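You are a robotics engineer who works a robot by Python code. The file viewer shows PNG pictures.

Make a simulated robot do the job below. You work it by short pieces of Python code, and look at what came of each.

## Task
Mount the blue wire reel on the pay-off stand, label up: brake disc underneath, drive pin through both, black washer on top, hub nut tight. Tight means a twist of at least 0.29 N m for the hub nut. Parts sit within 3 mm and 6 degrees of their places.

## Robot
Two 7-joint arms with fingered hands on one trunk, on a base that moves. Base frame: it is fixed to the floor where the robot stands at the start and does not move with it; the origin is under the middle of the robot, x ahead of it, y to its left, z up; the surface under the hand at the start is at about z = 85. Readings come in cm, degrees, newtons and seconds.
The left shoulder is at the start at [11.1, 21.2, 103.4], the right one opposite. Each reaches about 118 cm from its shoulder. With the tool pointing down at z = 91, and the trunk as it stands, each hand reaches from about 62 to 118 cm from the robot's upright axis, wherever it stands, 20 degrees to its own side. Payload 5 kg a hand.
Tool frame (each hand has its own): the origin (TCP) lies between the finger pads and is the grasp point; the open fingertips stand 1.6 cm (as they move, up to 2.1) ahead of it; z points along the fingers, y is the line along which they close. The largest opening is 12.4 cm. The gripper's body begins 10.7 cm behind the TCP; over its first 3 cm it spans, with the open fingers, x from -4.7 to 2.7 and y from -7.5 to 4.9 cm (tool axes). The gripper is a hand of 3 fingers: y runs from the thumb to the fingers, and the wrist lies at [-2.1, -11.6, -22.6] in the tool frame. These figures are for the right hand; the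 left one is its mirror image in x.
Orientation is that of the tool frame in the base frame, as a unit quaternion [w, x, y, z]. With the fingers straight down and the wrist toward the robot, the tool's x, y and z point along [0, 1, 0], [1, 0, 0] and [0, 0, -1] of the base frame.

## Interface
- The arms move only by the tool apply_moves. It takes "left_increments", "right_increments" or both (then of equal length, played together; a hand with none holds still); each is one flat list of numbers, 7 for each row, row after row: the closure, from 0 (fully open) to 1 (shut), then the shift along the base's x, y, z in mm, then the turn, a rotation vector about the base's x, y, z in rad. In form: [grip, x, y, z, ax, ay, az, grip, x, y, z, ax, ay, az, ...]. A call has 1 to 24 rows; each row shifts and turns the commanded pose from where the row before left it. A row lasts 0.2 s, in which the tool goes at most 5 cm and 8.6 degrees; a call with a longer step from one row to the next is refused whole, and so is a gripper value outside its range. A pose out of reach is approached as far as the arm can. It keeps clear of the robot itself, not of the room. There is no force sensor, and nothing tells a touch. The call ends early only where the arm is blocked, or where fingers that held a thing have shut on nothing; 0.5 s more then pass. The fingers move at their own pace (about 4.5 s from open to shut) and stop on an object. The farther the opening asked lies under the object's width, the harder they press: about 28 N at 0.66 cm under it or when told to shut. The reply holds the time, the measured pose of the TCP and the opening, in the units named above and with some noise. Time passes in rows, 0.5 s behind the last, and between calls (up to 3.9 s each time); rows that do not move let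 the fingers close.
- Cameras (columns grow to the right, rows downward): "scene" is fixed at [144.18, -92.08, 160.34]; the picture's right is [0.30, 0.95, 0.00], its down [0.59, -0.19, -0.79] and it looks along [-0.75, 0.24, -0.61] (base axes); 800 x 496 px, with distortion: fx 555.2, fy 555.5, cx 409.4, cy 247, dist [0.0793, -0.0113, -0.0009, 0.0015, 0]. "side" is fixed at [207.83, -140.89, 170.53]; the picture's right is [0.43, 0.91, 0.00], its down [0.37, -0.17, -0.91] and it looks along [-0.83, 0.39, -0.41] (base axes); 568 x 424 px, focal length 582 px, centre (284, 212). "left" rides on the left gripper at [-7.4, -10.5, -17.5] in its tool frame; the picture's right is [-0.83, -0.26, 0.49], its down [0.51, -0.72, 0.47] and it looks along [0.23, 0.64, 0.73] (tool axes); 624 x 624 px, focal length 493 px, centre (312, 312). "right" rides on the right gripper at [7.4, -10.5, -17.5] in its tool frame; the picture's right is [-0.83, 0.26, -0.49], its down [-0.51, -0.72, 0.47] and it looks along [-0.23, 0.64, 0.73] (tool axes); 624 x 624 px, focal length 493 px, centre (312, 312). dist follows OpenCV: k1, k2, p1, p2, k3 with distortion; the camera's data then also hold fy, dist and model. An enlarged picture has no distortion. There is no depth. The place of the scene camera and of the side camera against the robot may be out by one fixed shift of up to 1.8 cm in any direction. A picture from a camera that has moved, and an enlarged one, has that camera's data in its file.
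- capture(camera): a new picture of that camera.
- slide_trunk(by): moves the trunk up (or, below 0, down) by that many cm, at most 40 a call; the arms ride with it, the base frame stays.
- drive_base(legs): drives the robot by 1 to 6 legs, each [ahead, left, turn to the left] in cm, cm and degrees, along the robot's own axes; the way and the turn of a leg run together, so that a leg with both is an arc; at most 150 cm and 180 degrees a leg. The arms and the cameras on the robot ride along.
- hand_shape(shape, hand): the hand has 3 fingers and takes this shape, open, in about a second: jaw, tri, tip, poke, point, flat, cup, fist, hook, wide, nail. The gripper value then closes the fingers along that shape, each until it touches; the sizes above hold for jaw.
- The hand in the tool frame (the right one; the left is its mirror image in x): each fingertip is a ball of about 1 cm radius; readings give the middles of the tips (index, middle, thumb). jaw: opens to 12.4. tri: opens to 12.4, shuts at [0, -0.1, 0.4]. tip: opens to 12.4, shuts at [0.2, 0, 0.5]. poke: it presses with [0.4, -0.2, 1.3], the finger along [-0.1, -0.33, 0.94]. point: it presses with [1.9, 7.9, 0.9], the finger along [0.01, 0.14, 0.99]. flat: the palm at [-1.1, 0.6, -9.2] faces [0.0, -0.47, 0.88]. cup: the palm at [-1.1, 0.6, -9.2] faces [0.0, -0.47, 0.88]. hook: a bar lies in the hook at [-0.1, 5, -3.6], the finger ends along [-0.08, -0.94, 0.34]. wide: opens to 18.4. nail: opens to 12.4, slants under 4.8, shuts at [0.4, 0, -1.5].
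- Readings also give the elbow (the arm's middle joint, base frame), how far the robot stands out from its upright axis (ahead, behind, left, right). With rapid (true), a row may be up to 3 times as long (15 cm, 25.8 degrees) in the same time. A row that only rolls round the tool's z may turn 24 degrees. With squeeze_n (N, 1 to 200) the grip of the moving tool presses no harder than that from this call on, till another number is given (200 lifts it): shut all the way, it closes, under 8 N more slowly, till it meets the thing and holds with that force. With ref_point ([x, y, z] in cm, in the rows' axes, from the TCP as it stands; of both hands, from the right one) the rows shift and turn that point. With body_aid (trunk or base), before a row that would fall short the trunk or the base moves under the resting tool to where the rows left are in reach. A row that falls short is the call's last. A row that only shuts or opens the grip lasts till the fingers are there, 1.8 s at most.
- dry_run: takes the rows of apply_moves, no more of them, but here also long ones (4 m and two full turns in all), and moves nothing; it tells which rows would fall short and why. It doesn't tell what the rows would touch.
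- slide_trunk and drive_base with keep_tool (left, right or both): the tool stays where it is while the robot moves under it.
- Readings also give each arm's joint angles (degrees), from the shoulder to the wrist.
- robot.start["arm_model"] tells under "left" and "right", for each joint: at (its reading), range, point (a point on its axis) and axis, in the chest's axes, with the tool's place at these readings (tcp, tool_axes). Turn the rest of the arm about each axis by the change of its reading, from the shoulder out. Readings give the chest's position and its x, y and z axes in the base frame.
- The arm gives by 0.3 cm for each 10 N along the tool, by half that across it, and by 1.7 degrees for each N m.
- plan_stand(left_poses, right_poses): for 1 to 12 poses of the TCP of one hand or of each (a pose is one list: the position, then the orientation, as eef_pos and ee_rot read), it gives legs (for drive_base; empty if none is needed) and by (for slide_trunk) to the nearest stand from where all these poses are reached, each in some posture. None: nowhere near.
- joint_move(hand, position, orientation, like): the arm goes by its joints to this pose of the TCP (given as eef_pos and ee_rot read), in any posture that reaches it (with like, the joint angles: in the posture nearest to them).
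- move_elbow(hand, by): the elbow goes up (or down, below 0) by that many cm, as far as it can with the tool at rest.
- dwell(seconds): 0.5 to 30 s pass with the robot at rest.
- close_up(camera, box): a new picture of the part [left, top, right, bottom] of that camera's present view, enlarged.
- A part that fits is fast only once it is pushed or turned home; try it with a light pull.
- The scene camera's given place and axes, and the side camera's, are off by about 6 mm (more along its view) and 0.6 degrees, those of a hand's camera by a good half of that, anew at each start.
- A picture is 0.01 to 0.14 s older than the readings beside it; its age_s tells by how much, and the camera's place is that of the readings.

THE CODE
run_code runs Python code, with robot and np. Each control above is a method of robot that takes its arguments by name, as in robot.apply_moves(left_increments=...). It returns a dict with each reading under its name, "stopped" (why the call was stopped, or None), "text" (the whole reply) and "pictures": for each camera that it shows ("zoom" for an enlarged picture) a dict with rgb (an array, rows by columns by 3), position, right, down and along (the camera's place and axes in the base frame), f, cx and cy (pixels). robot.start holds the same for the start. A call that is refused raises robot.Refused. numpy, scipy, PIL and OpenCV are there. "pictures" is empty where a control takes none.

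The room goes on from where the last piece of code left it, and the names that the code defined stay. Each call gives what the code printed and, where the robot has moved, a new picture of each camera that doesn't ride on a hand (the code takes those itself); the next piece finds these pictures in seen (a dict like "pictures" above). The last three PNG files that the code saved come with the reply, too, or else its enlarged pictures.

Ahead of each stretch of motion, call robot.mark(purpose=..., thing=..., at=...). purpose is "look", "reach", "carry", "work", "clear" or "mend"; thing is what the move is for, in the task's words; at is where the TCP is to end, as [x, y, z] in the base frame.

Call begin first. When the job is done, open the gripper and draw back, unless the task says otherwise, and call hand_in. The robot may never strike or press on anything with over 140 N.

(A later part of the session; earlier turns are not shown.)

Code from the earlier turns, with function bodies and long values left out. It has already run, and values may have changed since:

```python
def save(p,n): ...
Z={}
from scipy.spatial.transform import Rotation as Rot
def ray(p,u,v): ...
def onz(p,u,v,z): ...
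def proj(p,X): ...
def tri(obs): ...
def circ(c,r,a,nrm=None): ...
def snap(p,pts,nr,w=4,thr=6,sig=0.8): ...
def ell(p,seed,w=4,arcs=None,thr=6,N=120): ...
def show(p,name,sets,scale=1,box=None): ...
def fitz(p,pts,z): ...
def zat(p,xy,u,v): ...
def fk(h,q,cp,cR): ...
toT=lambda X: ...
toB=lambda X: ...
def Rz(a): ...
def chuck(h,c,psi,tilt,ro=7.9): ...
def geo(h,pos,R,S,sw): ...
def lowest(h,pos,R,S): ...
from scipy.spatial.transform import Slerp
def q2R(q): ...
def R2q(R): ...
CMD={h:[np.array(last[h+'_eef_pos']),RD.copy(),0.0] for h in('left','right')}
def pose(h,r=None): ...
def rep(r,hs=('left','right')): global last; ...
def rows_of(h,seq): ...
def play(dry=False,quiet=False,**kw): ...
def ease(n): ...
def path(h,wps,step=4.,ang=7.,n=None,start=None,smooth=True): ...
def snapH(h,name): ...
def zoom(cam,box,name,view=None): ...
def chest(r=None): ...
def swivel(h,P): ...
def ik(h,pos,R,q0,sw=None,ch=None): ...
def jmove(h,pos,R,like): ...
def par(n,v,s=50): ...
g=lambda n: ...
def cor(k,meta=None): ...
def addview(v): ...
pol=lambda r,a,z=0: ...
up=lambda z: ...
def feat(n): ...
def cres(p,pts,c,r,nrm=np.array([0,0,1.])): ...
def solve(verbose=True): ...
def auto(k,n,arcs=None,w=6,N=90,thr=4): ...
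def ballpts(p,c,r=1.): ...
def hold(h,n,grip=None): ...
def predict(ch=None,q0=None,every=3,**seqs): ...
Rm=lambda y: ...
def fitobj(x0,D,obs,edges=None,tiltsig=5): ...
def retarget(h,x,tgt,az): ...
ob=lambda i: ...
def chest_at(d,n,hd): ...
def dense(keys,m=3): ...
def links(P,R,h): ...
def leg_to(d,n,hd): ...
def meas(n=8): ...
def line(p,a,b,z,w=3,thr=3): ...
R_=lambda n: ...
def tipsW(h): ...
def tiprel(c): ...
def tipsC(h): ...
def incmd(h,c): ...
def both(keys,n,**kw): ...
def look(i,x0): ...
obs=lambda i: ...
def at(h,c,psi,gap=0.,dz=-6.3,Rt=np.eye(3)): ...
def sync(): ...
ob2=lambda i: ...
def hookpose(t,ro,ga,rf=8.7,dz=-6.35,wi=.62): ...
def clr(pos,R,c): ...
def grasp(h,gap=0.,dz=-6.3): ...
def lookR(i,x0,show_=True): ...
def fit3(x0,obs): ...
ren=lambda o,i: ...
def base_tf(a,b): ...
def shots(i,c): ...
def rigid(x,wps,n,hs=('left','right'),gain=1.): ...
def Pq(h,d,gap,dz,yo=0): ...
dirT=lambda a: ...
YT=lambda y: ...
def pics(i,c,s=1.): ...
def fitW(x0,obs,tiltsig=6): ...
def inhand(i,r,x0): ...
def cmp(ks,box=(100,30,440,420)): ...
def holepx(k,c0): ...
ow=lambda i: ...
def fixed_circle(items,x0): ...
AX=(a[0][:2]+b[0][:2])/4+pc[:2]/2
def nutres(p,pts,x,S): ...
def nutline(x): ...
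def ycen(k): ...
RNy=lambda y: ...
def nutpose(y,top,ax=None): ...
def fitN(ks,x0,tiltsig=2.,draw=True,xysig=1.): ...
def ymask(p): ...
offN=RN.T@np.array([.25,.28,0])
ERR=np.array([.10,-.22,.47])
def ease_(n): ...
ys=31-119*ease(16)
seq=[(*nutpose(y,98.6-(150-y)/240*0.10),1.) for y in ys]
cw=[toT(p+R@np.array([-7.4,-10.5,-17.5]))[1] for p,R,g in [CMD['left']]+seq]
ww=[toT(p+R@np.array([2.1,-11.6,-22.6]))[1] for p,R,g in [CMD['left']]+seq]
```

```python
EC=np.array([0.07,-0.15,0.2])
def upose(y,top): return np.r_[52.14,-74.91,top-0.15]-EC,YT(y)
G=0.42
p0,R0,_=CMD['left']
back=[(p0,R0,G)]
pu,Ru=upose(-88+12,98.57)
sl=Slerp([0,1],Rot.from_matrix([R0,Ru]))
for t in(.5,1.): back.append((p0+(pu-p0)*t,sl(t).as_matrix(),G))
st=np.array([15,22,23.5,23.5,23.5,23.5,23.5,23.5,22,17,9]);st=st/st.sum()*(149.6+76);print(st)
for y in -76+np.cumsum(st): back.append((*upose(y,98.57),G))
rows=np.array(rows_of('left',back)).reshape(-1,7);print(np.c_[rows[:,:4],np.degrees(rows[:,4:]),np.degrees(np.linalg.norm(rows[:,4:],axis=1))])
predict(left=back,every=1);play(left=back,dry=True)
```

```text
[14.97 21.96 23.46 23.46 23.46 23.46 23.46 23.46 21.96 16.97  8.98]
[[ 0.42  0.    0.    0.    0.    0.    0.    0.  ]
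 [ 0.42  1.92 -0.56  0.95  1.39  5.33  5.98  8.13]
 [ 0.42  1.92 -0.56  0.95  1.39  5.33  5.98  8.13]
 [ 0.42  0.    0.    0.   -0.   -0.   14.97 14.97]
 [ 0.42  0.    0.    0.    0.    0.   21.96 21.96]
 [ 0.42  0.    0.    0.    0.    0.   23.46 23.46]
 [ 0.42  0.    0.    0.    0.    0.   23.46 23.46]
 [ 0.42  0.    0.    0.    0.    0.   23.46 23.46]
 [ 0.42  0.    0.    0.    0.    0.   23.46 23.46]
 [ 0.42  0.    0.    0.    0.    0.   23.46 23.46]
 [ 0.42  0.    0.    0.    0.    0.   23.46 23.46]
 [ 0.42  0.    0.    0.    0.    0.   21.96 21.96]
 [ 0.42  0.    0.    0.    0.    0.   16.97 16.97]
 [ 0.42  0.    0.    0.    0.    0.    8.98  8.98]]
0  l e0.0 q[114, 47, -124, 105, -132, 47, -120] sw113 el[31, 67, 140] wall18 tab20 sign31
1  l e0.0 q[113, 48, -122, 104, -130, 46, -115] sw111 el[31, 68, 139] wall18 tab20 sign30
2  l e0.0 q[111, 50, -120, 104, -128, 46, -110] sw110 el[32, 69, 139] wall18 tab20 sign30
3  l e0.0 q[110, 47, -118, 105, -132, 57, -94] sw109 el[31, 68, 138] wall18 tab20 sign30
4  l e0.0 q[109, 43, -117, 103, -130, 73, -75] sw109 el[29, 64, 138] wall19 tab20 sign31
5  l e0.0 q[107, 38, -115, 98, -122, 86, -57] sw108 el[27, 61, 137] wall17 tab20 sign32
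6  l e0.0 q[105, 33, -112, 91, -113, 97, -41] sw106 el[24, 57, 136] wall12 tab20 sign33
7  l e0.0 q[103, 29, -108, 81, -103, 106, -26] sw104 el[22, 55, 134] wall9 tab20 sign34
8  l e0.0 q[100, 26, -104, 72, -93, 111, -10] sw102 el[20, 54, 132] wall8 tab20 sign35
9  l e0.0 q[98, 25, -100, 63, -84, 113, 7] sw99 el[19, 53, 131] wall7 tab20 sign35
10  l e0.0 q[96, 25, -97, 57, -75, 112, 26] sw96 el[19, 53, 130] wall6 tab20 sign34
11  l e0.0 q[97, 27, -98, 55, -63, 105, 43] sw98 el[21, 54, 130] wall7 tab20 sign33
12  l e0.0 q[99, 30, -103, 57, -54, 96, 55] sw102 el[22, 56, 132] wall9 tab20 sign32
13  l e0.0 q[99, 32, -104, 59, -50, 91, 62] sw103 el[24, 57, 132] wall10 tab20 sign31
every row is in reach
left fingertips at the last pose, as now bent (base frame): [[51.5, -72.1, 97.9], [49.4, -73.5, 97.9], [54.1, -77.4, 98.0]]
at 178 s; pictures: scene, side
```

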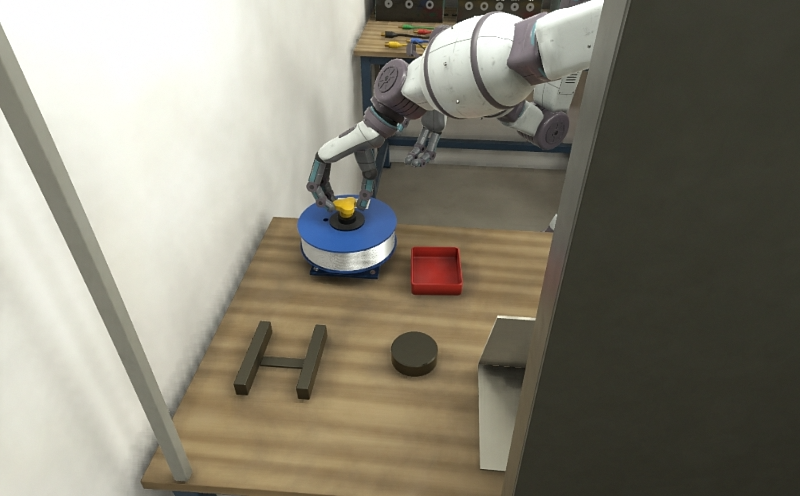

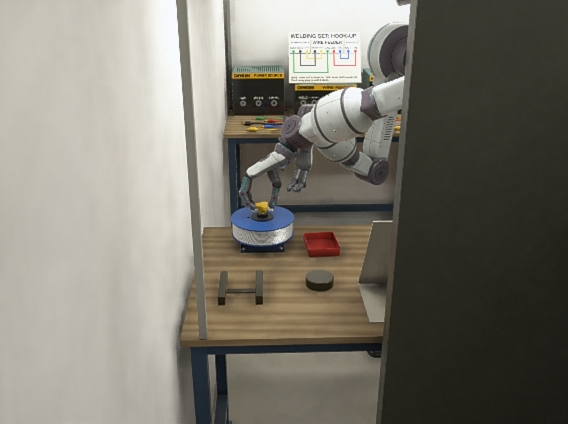

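```python
G=0.40
back=[(p0,R0,G)]
for t in(.5,1.): back.append((p0+(pu-p0)*t,sl(t).as_matrix(),G))
st=np.array([12,16]+[17.5]*10+[15,8]);st=st/st.sum()*(149.6+76);print(st)
for y in -76+np.cumsum(st): back.append((*upose(y,98.57),G))
robot.mark(purpose='reach',thing='hub nut',at=[52.14,-74.91,98.42])
r=play(left=back)
pics(48,np.r_[AX,97.5])
x=fitN(['c48','s48'],[*AX,98.57,7,0,0],tiltsig=.3);print(tipsW('left'))
```

```text
[11.98 15.97 17.47 17.47 17.47 17.47 17.47 17.47 17.47 17.47 17.47 17.47 14.97  7.99]
t 183.1 stopped: None | chest [34.1, 0.32, 136.07]
   ["left joints allow a turn about the tool's z of: [250.0, -90.0]"]
  left [ 51.99 -74.79  98.37] err [-0.08 -0.03  0.15] [ 0.18 -0.18  0.45] w 7.33 elbowT [ 23.  57. 133.] 
     q [100.5, 31.9, -106.8, 58.4, -48.6, 90.6, 61.8] tips [[-1.23, 4.6, 0.5], [1.37, 4.58, 0.51], [-0.02, -4.78, 0.27]]
nut [ 52.18 -74.94  98.6    5.85   0.88   0.76] inl 0.63
[[ 50.17 -70.39  97.88]
 [ 48.12 -71.99  97.86]
 [ 54.91 -78.57  98.1 ]]
at 183 s; pictures: scene, side, l48.png, o_c48.png, o_s48.png
```

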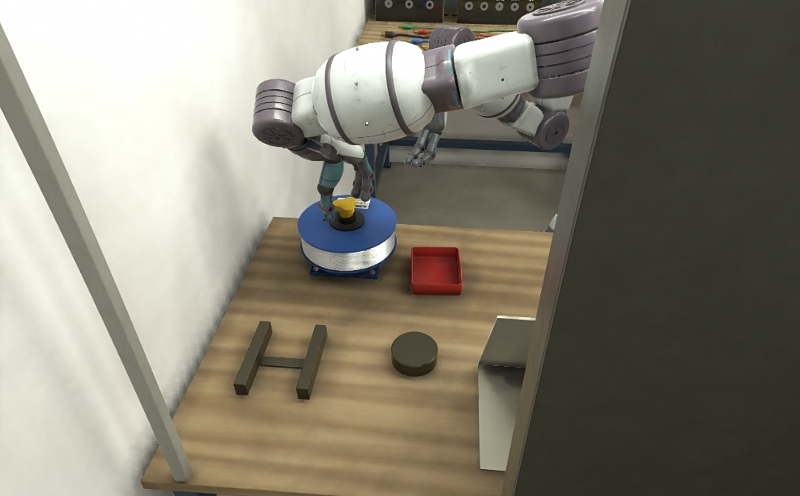

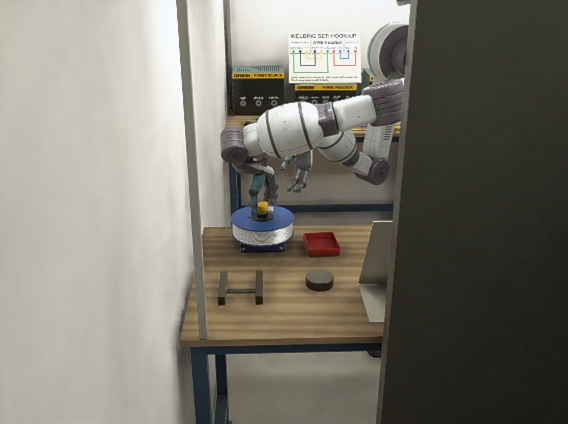

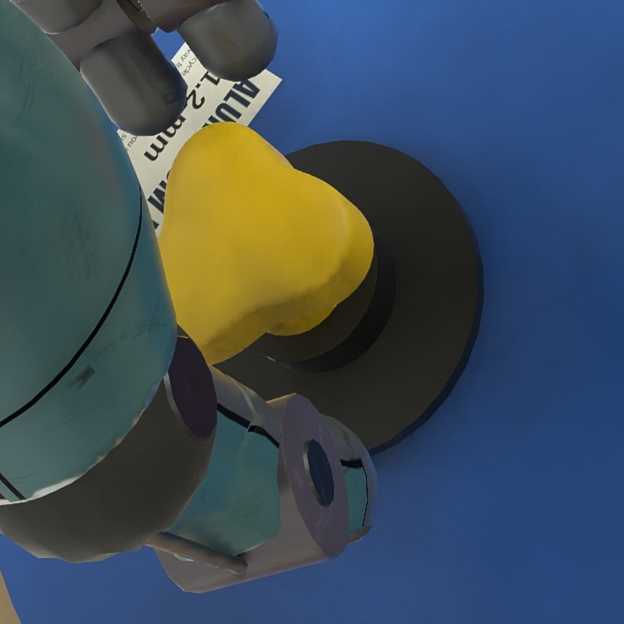

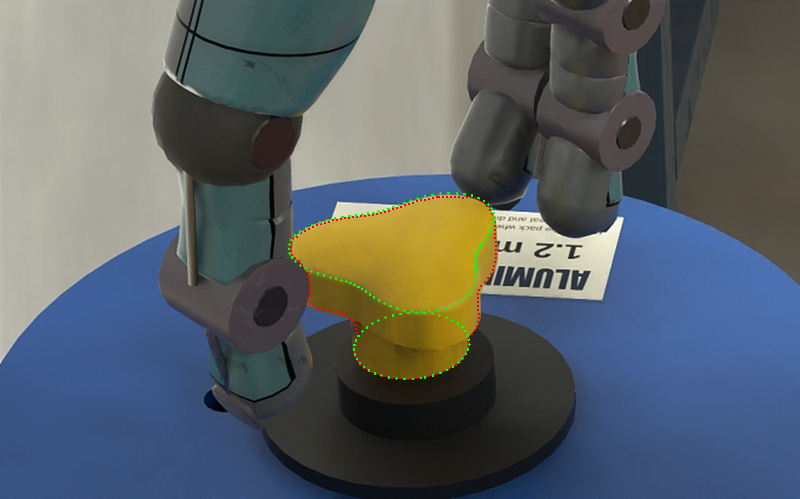

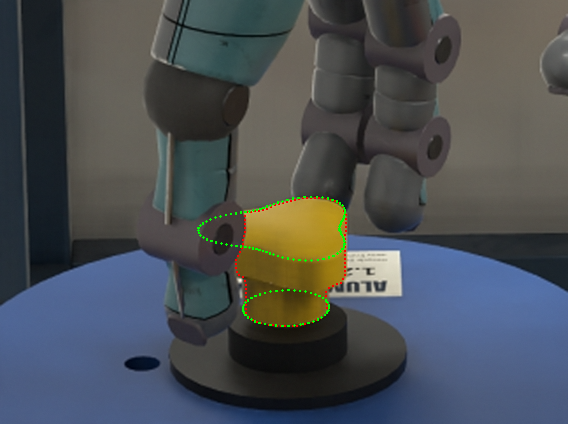

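```python
def avg(h='left',n=12):
    P=[];V=[];T=[];Q=[]
    for i in range(n):
        r=robot.capture(camera='side')
        if h+'_eef_pos' not in r: print(r.keys());return
        P.append(r[h+'_eef_pos']);q=r[h+'_ee_rot'];V.append(np.degrees(Rot.from_matrix(Rot.from_quat([*q[1:],q[0]]).as_matrix()@CMD[h][1].T).as_rotvec()));T.append(r[h+'_fingertips']);Q.append(r[h+'_joint angles'])
    print('t',r['time'],'pos',np.mean(P,0),'err',np.mean(P,0)-CMD[h][0],'sd',np.std(P,0),'rot',np.mean(V,0),'sd',np.std(V,0),'\n tips',np.mean(T,0).round(2).tolist())
avg()
```

```text
dict_keys(['stopped', 'text', 'taken', 'pictures'])
at 183 s; pictures: none, as the robot has not moved
```

```python
def closeon(y,top,sq):
    p,R=upose(y,top);return play(left=[(p,R,CMD['left'][2]+.05),(p,R,1.),(p,R,1.)],squeeze_n=sq)
EC=np.array([0.0,-0.08,0.17])
r=closeon(149.,98.58,16)
pics(49,np.r_[AX,97.5])
x=fitN(['c49','s49'],[*AX,98.57,7,0,0],tiltsig=.3);print(tipsW('left'))
```

```text
t 185.6 stopped: None | chest [34.1, 0.34, 136.08]
   ["left joints allow a turn about the tool's z of: [250.0, -100.0]"]
  left [ 52.27 -74.8   98.29] err [0.13 0.03 0.03] [ 0.25 -0.04  0.18] w 3.75 elbowT [ 23.  56. 133.] 
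     q [100.5, 31.7, -106.8, 58.0, -48.7, 91.1, 61.0] tips [[-1.31, 2.78, 0.42], [1.25, 2.88, 0.49], [-0.06, -3.14, 0.42]]
nut [ 52.19 -74.95  98.6    6.     0.91   0.89] inl 0.56
[[ 51.67 -71.79  97.88]
 [ 49.55 -73.23  97.81]
 [ 54.19 -77.28  97.86]]
at 186 s; pictures: scene, side, l49.png, o_c49.png, o_s49.png
```

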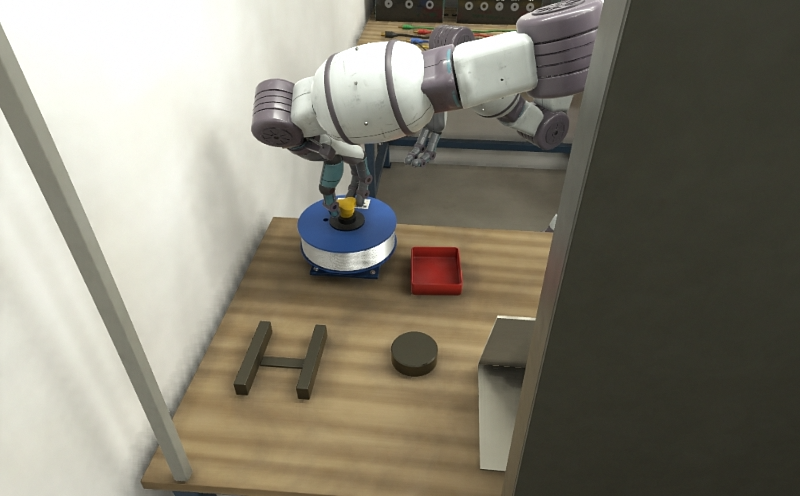

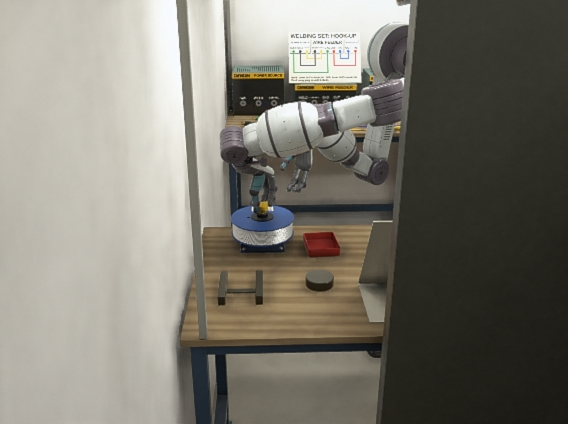

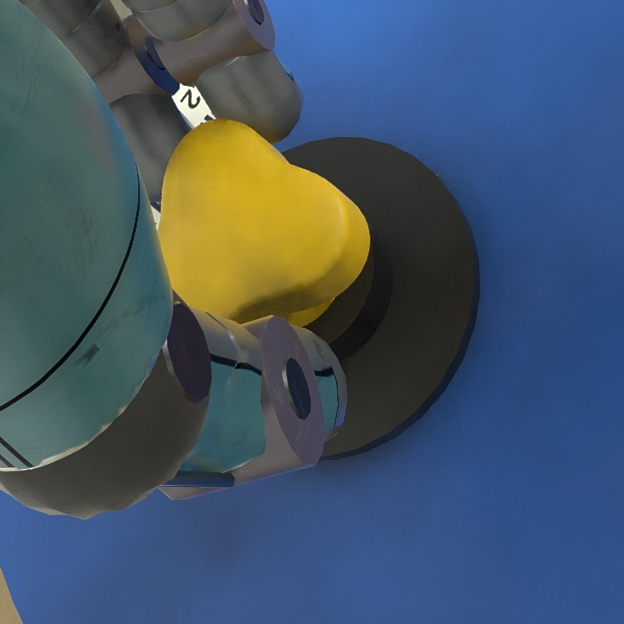

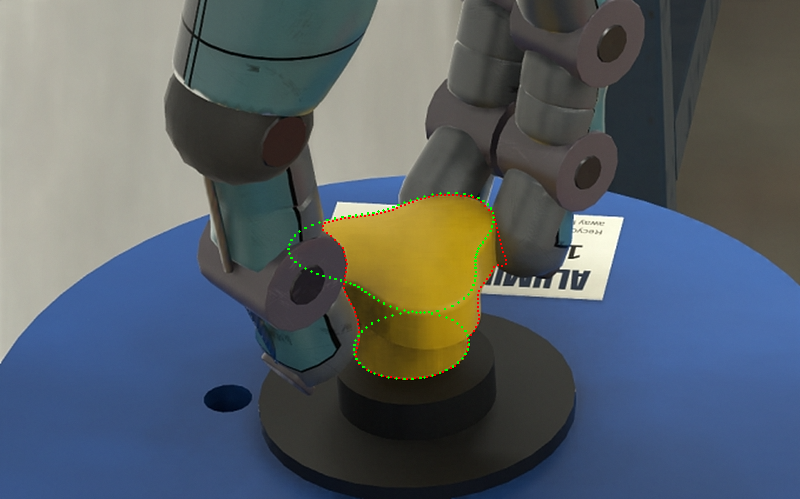

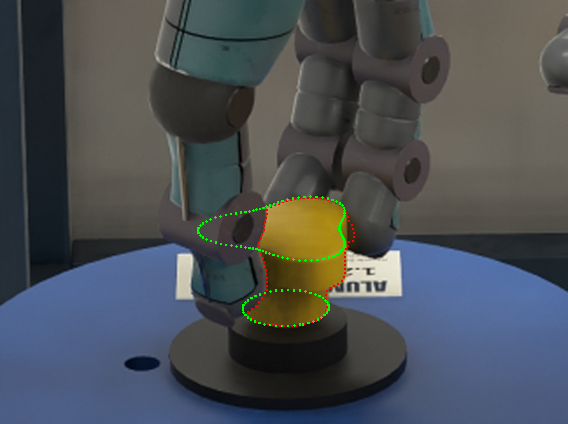

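```python
def stroke(y0,y1,t0,t1,n):
    e=ease(n);return [(*upose(y0+(y1-y0)*s,t0+(t1-t0)*s),1.) for s in e]
seq=stroke(149,-91,98.58,98.42,21)
robot.mark(purpose='work',thing='hub nut',at=[52.14,-74.91,98.27])
r=play(left=seq)
pics(50,np.r_[AX,97.5])
x=fitN(['c50','s50'],[*AX,98.45,7,0,0],tiltsig=.3);print(tipsW('left'))
```

```text
t 190.3 stopped: None | chest [34.16, 0.49, 136.03]
   ["left joints allow a turn about the tool's z of: [10.0, -330.0]"]
  left [ 52.16 -74.91  98.28] err [ 0.02 -0.08  0.18] [ 0.02  0.11 -0.17] w 3.75 elbowT [ 32.  69. 140.] 
     q [114.2, 49.7, -124.2, 100.9, -117.6, 33.8, -131.0] tips [[-1.29, 2.74, 0.49], [1.18, 2.67, 0.52], [-0.05, -3.3, 0.45]]
nut [ 52.09 -74.91  98.45   7.52  -0.74  -0.73] inl 0.50
[[ 49.87 -76.9   97.79]
 [ 52.16 -77.83  97.76]
 [ 53.44 -71.87  97.83]]
at 190 s; pictures: scene, side, l50.png, o_c50.png, o_s50.png
```

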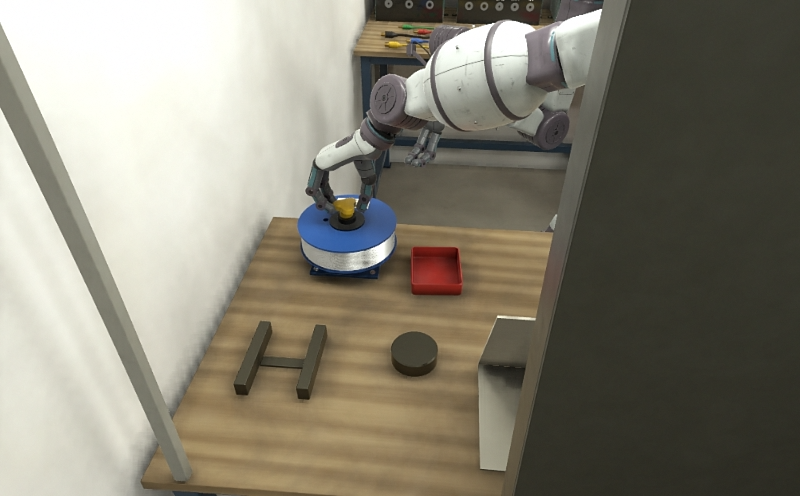

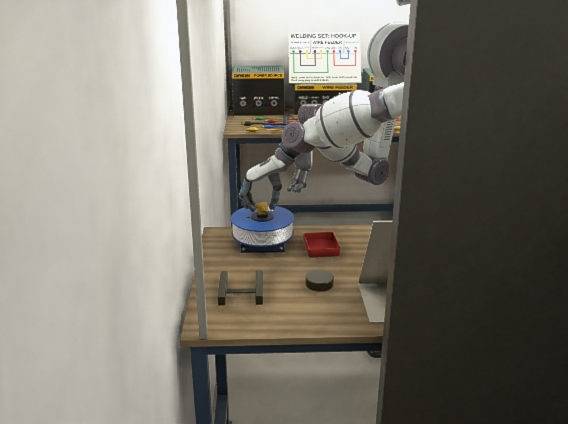

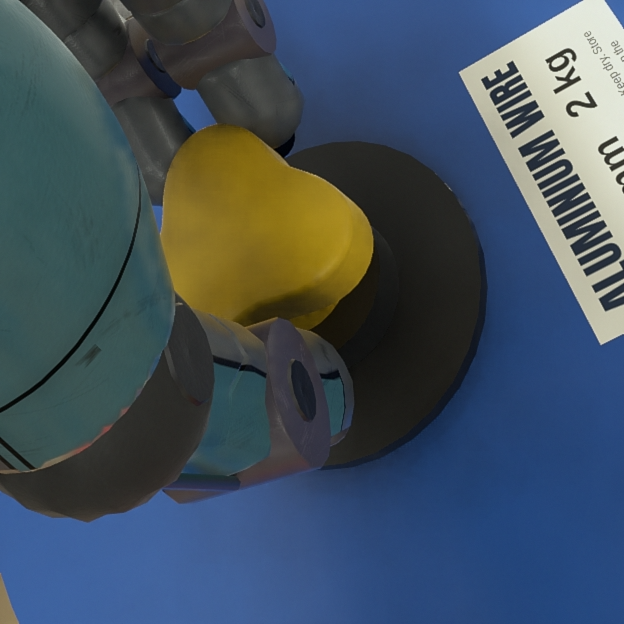

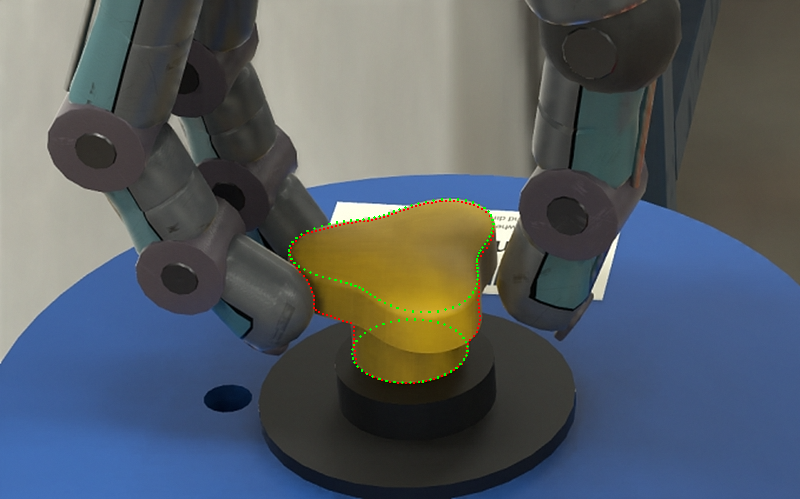

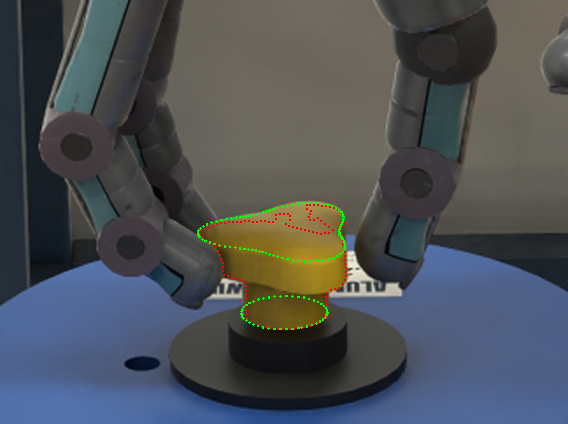

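```python
def regrip(y0,y1,t0,top,sq,G=0.44):
    p,R,_=CMD['left'];n=int(np.ceil(abs(y1-y0)/17.5+1.6));e=ease(n)
    s=[(p,R,G)]+[(*upose(y0+(y1-y0)*k,t0+(top-t0)*k),G if i<n-2 else G+0.04*(i-n+3)) for i,k in enumerate(e)]
    s+=[(*upose(y1,top),1.)]
    robot.mark(purpose='reach',thing='hub nut',at=[52.14,-74.91,top-.15])
    return play(left=s,squeeze_n=sq)
r=regrip(-91,149.5,98.42,98.5,16)
if not r['stopped'] and 3.3<r['left_width']<4.2:
    robot.mark(purpose='work',thing='hub nut',at=[52.14,-74.91,98.22])
    r=play(left=stroke(149.5,-90.5,98.5,98.37,21))
pics(51,np.r_[AX,97.5])
x=fitN(['c51','s51'],[*AX,98.33,7,0,0],tiltsig=.3);print(tipsW('left'))
```

```text
t 197.0 stopped: None | chest [34.1, 0.24, 135.96]
   ["left joints allow a turn about the tool's z of: [250.0, -90.0]"]
  left [ 52.12 -75.02  98.4 ] err [-0.02 -0.19  0.22] [-0.04  0.11 -0.07] w 3.9 elbowT [ 23.  57. 133.] 
     q [100.7, 31.6, -107.4, 57.8, -48.1, 90.7, 60.9] tips [[-1.17, 3.02, 0.51], [1.18, 2.92, 0.48], [0.06, -3.03, 0.31]]
t 201.7 stopped: None | chest [34.11, 0.55, 135.98]
   ["left joints allow a turn about the tool's z of: [10.0, -330.0]"]
  left [ 52.29 -74.72  98.15] err [0.15 0.11 0.1 ] [-0.05 -0.22 -0.22] w 3.9 elbowT [ 32.  70. 140.] 
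     q [113.2, 50.1, -123.1, 100.9, -118.0, 34.9, -131.0] tips [[-1.17, 2.9, 0.44], [1.13, 2.66, 0.44], [-0.12, -3.07, 0.38]]
nut [ 52.08 -74.91  98.33  10.    -0.66  -0.99] inl 0.51
[[ 50.07 -76.92  97.7 ]
 [ 52.28 -77.61  97.71]
 [ 53.4  -71.85  97.77]]
at 202 s; pictures: scene, side, l51.png, o_c51.png, o_s51.png
```

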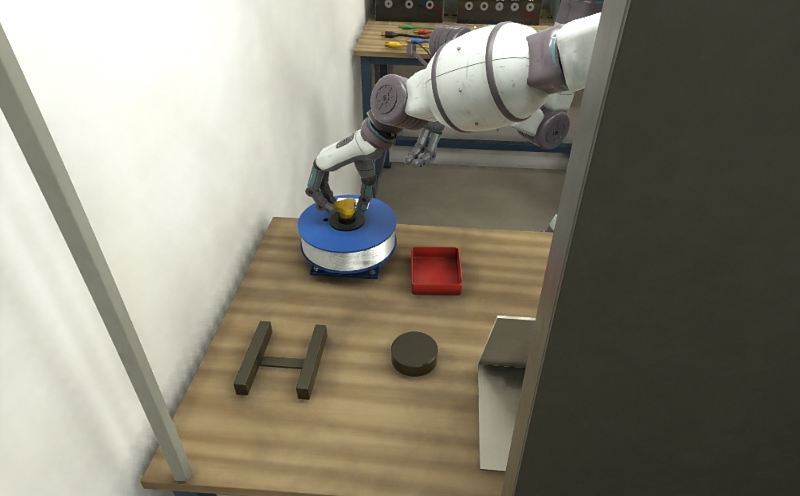

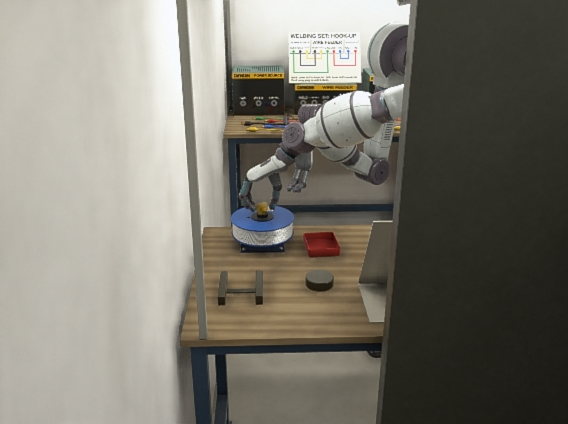

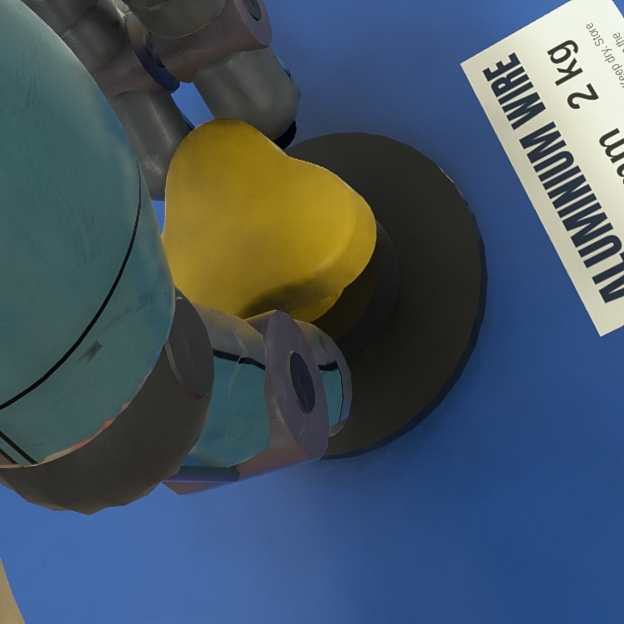

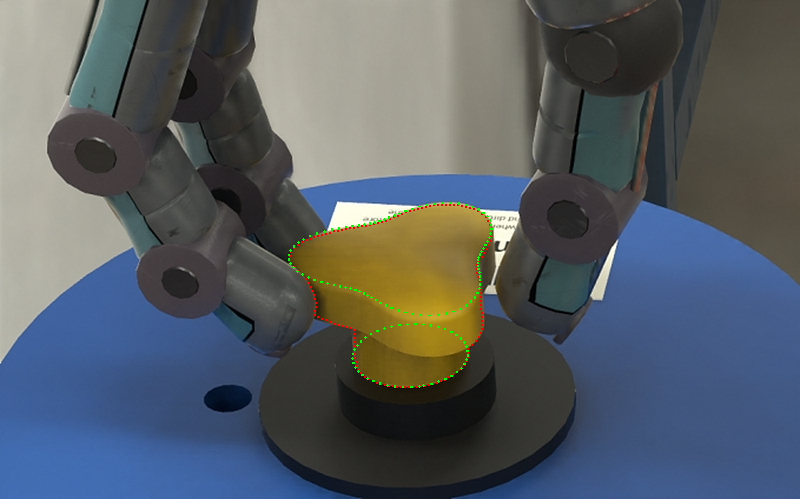

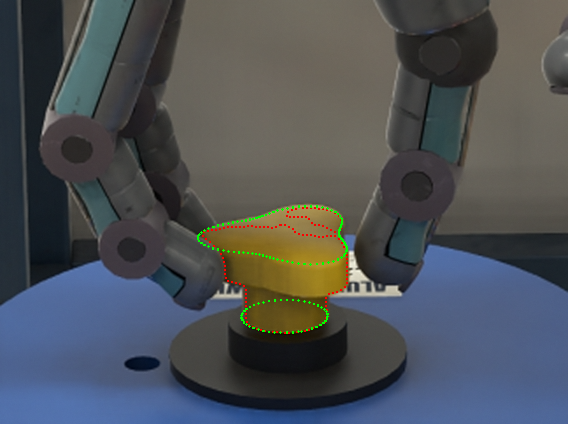

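```python
r=regrip(-90.5,152,98.37,98.42,22)
def azl(i,az,top=98.3):
    x=fitN([f'l{i}'],[*AX,top,az,0,0],tiltsig=.05,xysig=5.,draw=False);return x[3]
pics(52,np.r_[AX,97.5]);print('l51',azl(51,10),'l52',azl(52,10))
if not r['stopped'] and 3.3<r['left_width']<4.2:
    robot.mark(purpose='work',thing='hub nut',at=[52.14,-74.91,98.2])
    r=play(left=stroke(152,2,98.42,98.35,14))
pics(53,np.r_[AX,97.5]);print('l53',azl(53,-20))
x=fitN(['c53','s53'],[*AX,98.27,-20,0,0],tiltsig=.3);print(tipsW('left'))
```

```text
t 208.5 stopped: None | chest [34.04, 0.37, 135.95]
   ["left joints allow a turn about the tool's z of: [250.0, -90.0]"]
  left [ 51.97 -74.96  97.98] err [-0.17 -0.13 -0.12] [-0.04  0.11  0.12] w 3.71 elbowT [ 24.  57. 132.] 
     q [100.0, 32.6, -105.6, 58.7, -48.8, 89.6, 63.3] tips [[-1.33, 2.78, 0.53], [1.2, 2.69, 0.55], [-0.06, -3.05, 0.25]]
nut [ 51.92 -75.18  98.38  10.19  -0.81   0.01] inl 0.64
nut [ 51.92 -74.49  98.42  10.66  -0.     0.01] inl 0.66
l51 10.188846259014124 l52 10.657779715923033
t 211.7 stopped: None | chest [34.04, 0.5, 135.92]
   ["left joints allow a turn about the tool's z of: [100.0, -240.0]"]
  left [ 52.23 -74.77  98.12] err [0.09 0.06 0.09] [ 0.17 -0.44  0.24] w 3.65 elbowT [ 22.  56. 142.] 
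     q [113.3, 30.2, -124.3, 92.2, -108.3, 87.7, -42.5] tips [[-1.26, 2.75, 0.48], [1.21, 2.58, 0.48], [0.02, -3.17, 0.21]]
nut [ 52.52 -74.98  98.34 -18.04  -0.    -0.99] inl 0.63
l53 -18.043186334087416
nut [ 52.93 -75.14  98.67 -18.01   3.88   0.04] inl 0.24
[[ 54.37 -76.91  97.65]
 [ 55.07 -74.53  97.66]
 [ 49.27 -73.65  97.89]]
at 212 s; pictures: scene, side, l53.png, o_c53.png, o_s53.png
```

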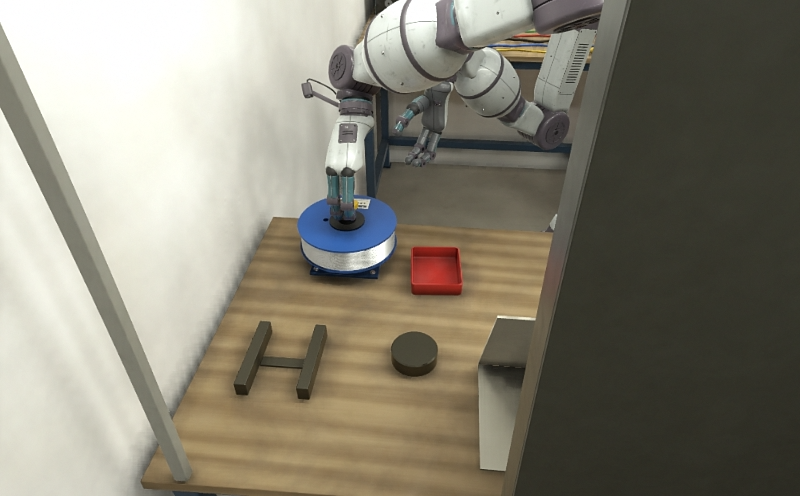

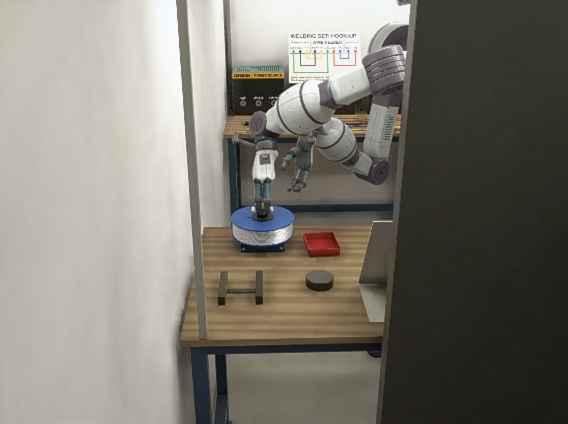

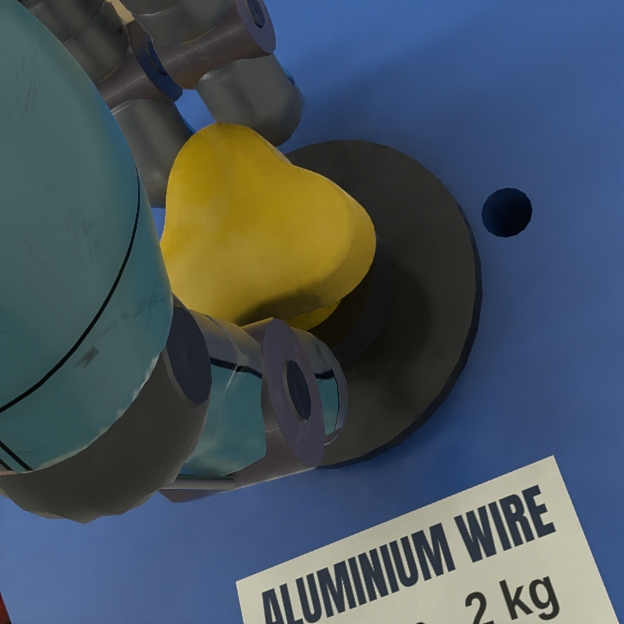

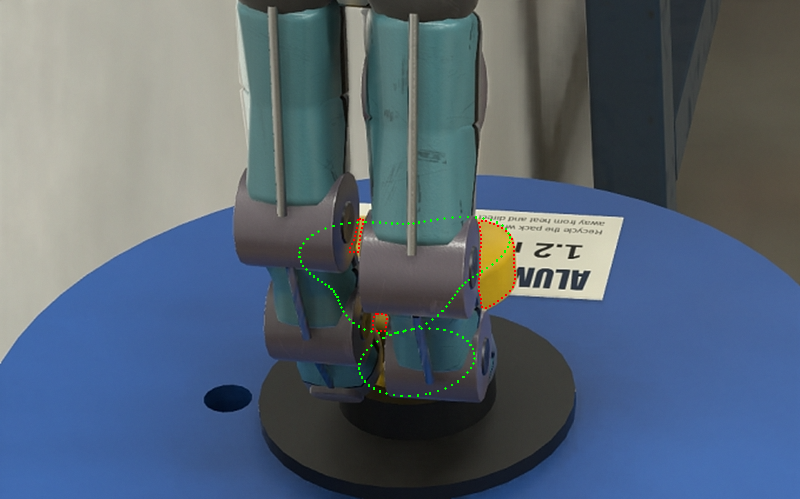

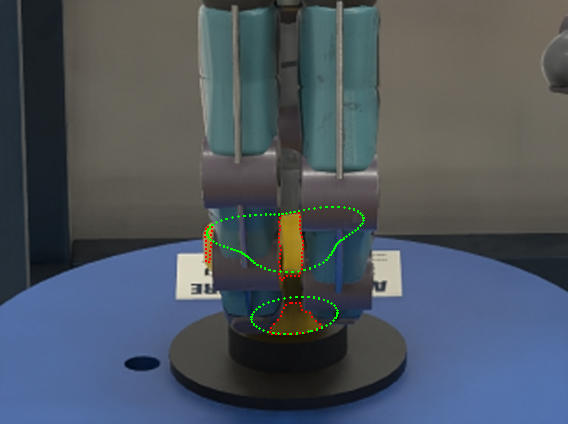

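```python
Y=2.;TOP=98.35;I=53
def step(dy,n):
    global Y,TOP,I
    t1=TOP-dy/360*.175
    r=play(left=stroke(Y,Y-dy,TOP,t1,n));Y-=dy;TOP=t1;I+=1
    pics(I,np.r_[AX,97.5]);a=azl(I,Y-22.6+4);lag=a-(Y-22.6)
    p,R=pose('left');ez=np.degrees(Rot.from_matrix(R@CMD['left'][1].T).as_rotvec())[2]
    print('>>> Y',Y,'az',a,'lag',lag,'arm give',ez);return lag,ez,r
lag,ez,r=step(46,7)
if lag<4.5 and ez<0.6 and not r['stopped']: lag,ez,r=step(46,7)
x=fitN([f'c{I}',f's{I}'],[*AX,98.23,Y-22.6+lag,0,0],tiltsig=.3)
```

```text
t 213.5 stopped: None | chest [34.13, 0.31, 136.05]
   ["left joints allow a turn about the tool's z of: [50.0, -280.0]"]
  left [ 52.37 -74.99  98.04] err [ 0.23 -0.16  0.03] [ 0.07 -0.34  0.03] w 3.67 elbowT [ 28.  64. 142.] 
     q [115.2, 41.1, -125.8, 103.4, -128.1, 64.9, -75.4] tips [[-1.28, 2.63, 0.49], [1.21, 2.58, 0.48], [0.03, -3.31, 0.29]]
nut [ 52.2  -75.25  98.39 -64.34  -0.01  -0.01] inl 0.68
>>> Y -44.0 az -64.33729734644635 lag 2.262702653553646 arm give 0.029050336770040836
t 215.4 stopped: None | chest [34.07, 0.16, 135.82]
   ["left joints allow a turn about the tool's z of: [10.0, -330.0]"]
  left [ 52.29 -75.14  98.02] err [ 0.15 -0.31  0.03] [0.02 0.11 0.23] w 3.64 elbowT [ 32.  70. 140.] 
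     q [114.2, 49.8, -124.0, 101.1, -118.6, 34.6, -129.1] tips [[-1.21, 2.63, 0.51], [1.2, 2.47, 0.54], [-0.11, -3.28, 0.44]]
nut [  51.96  -75.21   98.22 -109.66   -0.02    0.  ] inl 0.69
>>> Y -90.0 az -109.6614681753102 lag 2.9385318246897896 arm give 0.22734132916498734
nut [  52.06  -74.92   98.21 -109.23   -0.15   -1.61] inl 0.55
at 215 s; pictures: scene, side, l55.png, o_c55.png, o_s55.png
```

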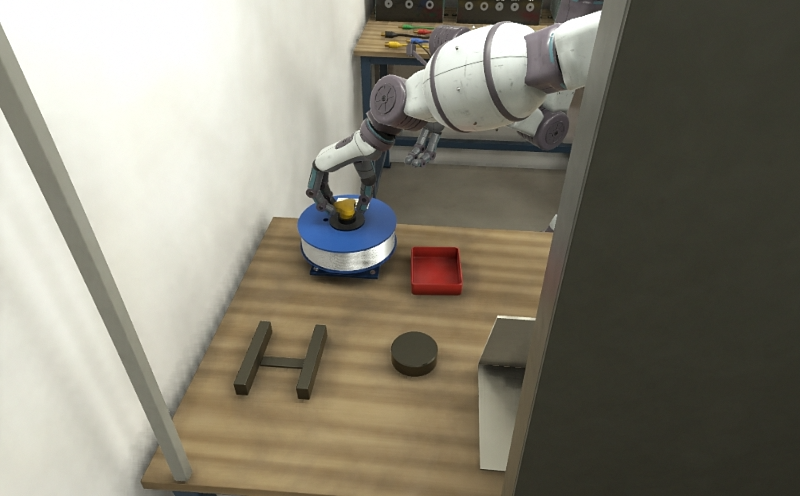

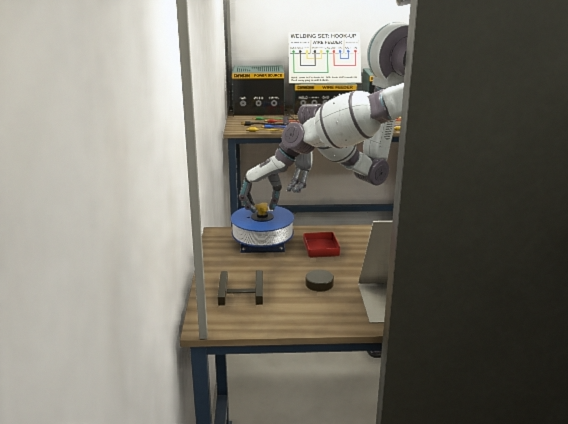

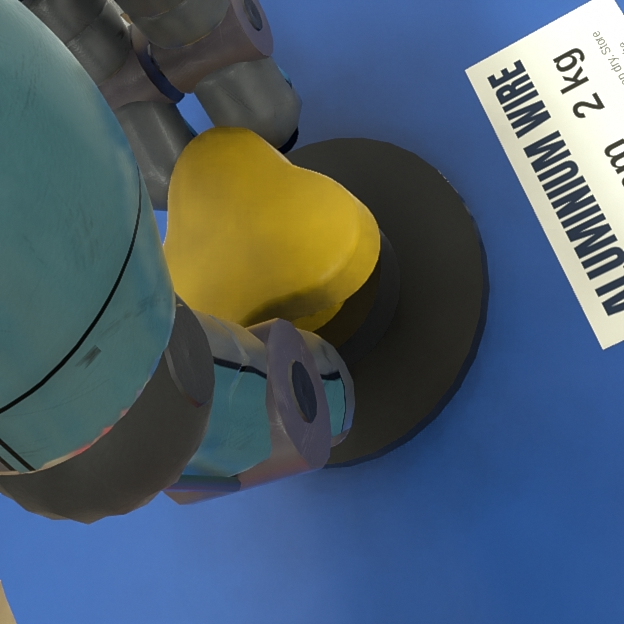

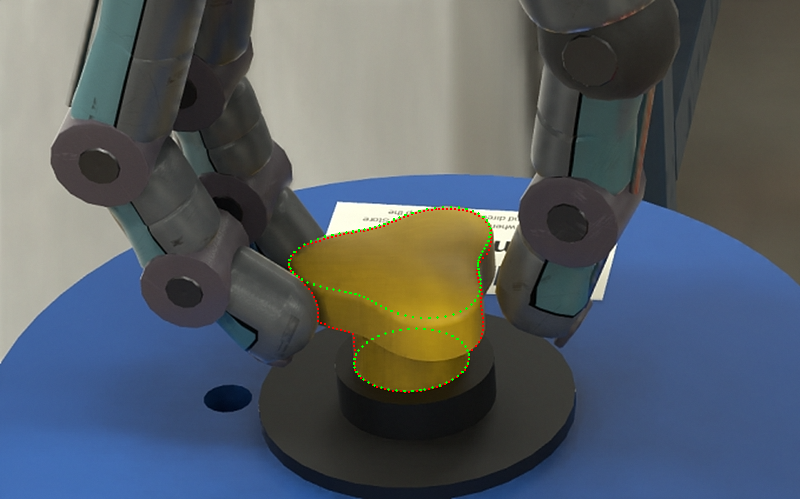

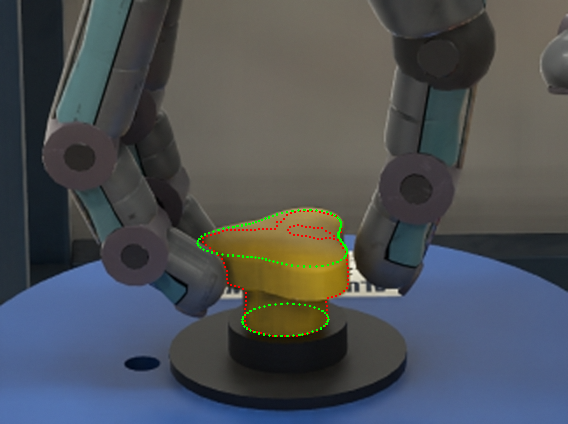

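```python
from PIL import Image
def bright(k,box,sc=3,g=0.5):
    a=Z[k]['rgb'][box[1]:box[3],box[0]:box[2]].astype(float)/255;a=(a**g*255).astype(np.uint8)
    return np.array(Image.fromarray(a).resize((a.shape[1]*sc,a.shape[0]*sc),Image.BICUBIC))
Image.fromarray(np.vstack([np.hstack([bright(k,[210,270,370,380]) for k in('s47','s50')]),np.hstack([bright(k,[210,270,370,380]) for k in('s51','s55')])])).save('gap_s.png')
Image.fromarray(np.vstack([np.hstack([bright(k,[320,310,510,450]) for k in('c47','c50')]),np.hstack([bright(k,[320,310,510,450]) for k in('c51','c55')])])).save('gap_c.png')
```

```text
at 215 s; pictures: gap_s.png, gap_c.png
```

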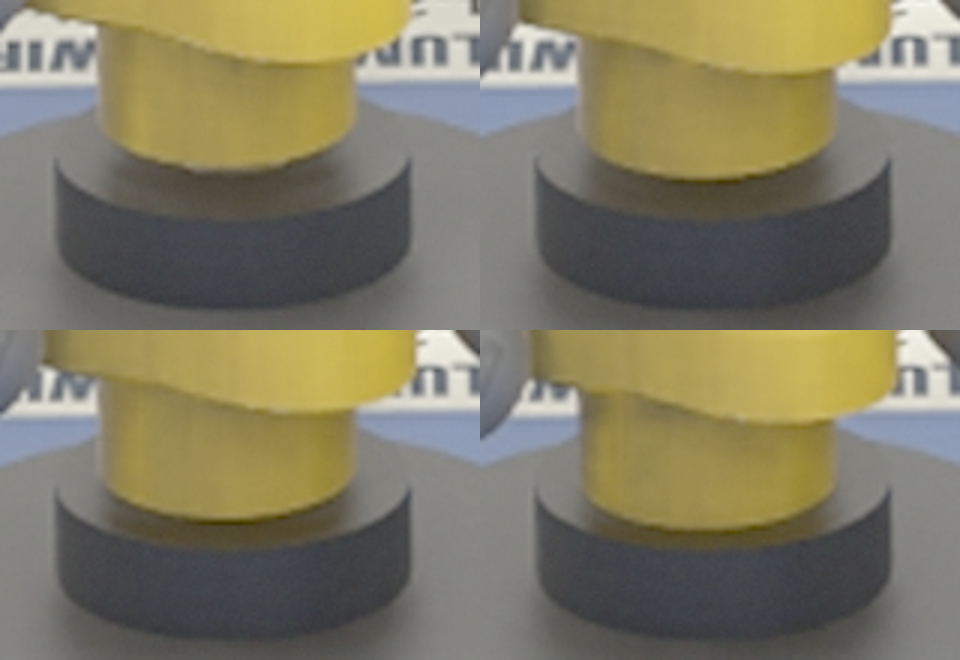

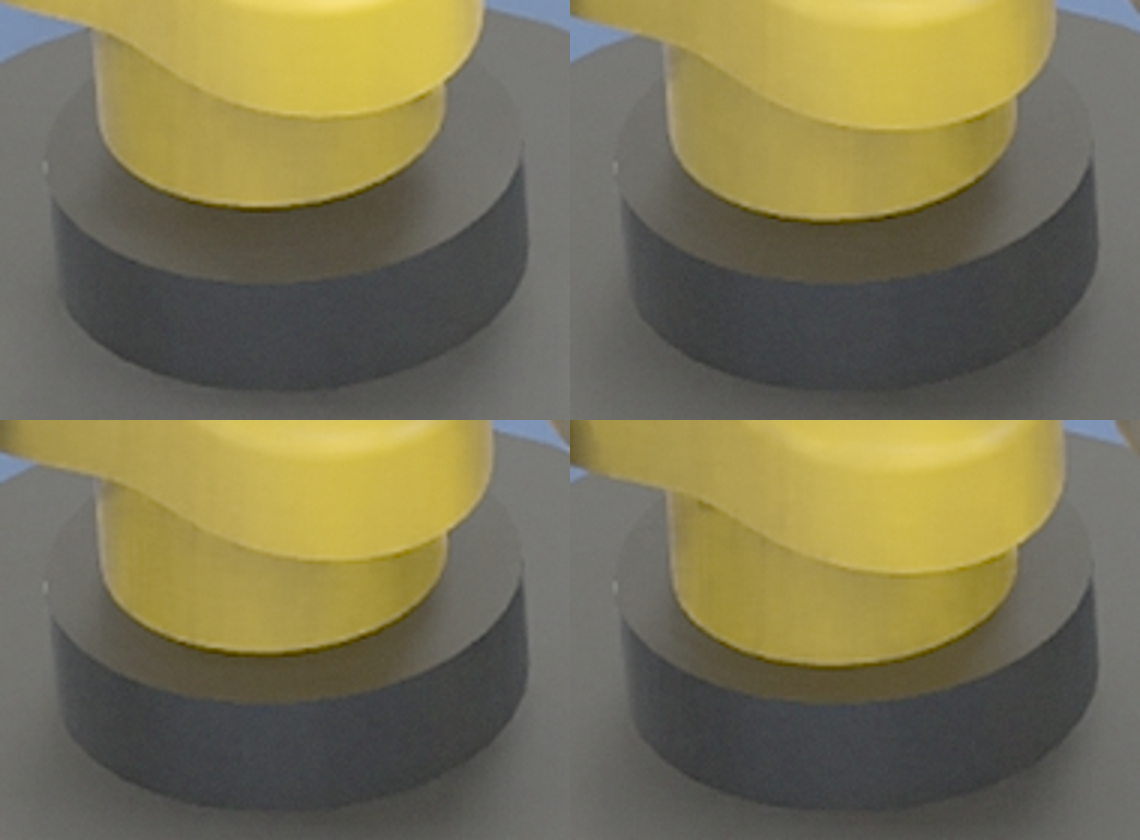

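```python
r=regrip(-90,33,TOP,98.33,26);Y=33.;TOP=98.33
I+=1;pics(I,np.r_[AX,97.5]);a0=azl(I,10.5);lag0=a0-(Y-22.6);print('lag0',lag0)
if not r['stopped'] and 3.2<r['left_width']<4.2:
    robot.mark(purpose='work',thing='hub nut',at=[52.14,-74.91,98.15])
    lag,ez,r=step(30,6)
```

```text
t 220.7 stopped: None | chest [34.06, 0.15, 135.81]
   ["left joints allow a turn about the tool's z of: [130.0, -210.0]"]
  left [ 52.18 -74.81  98.02] err [0.04 0.02 0.01] [-0.09  0.07  0.15] w 3.82 elbowT [ 21.  54. 136.] 
     q [105.0, 28.1, -112.0, 80.3, -99.7, 103.4, -24.2] tips [[-1.21, 2.63, 0.51], [1.32, 2.82, 0.32], [-0.04, -3.1, 0.29]]
nut [ 52.64 -74.75  98.22  10.77   0.    -0.54] inl 0.51
lag0 0.3728047611889984
t 222.2 stopped: None | chest [34.04, 0.15, 135.81]
   ["left joints allow a turn about the tool's z of: [100.0, -240.0]"]
  left [ 52.17 -75.02  97.99] err [ 0.03 -0.19 -0.01] [ 0.23 -0.12  0.13] w 3.8 elbowT [ 24.  57. 138.] 
     q [108.3, 32.7, -116.0, 91.9, -112.7, 93.1, -43.7] tips [[-1.21, 2.64, 0.52], [1.31, 2.71, 0.38], [-0.04, -3.1, 0.29]]
nut [ 52.54 -74.89  98.21 -19.04   0.    -0.8 ] inl 0.57
>>> Y 3.0 az -19.039598456735316 lag 0.5604015432646854 arm give 0.12886027749866813
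at 222 s; pictures: scene, side, c57.png, s57.png, l57.png
```

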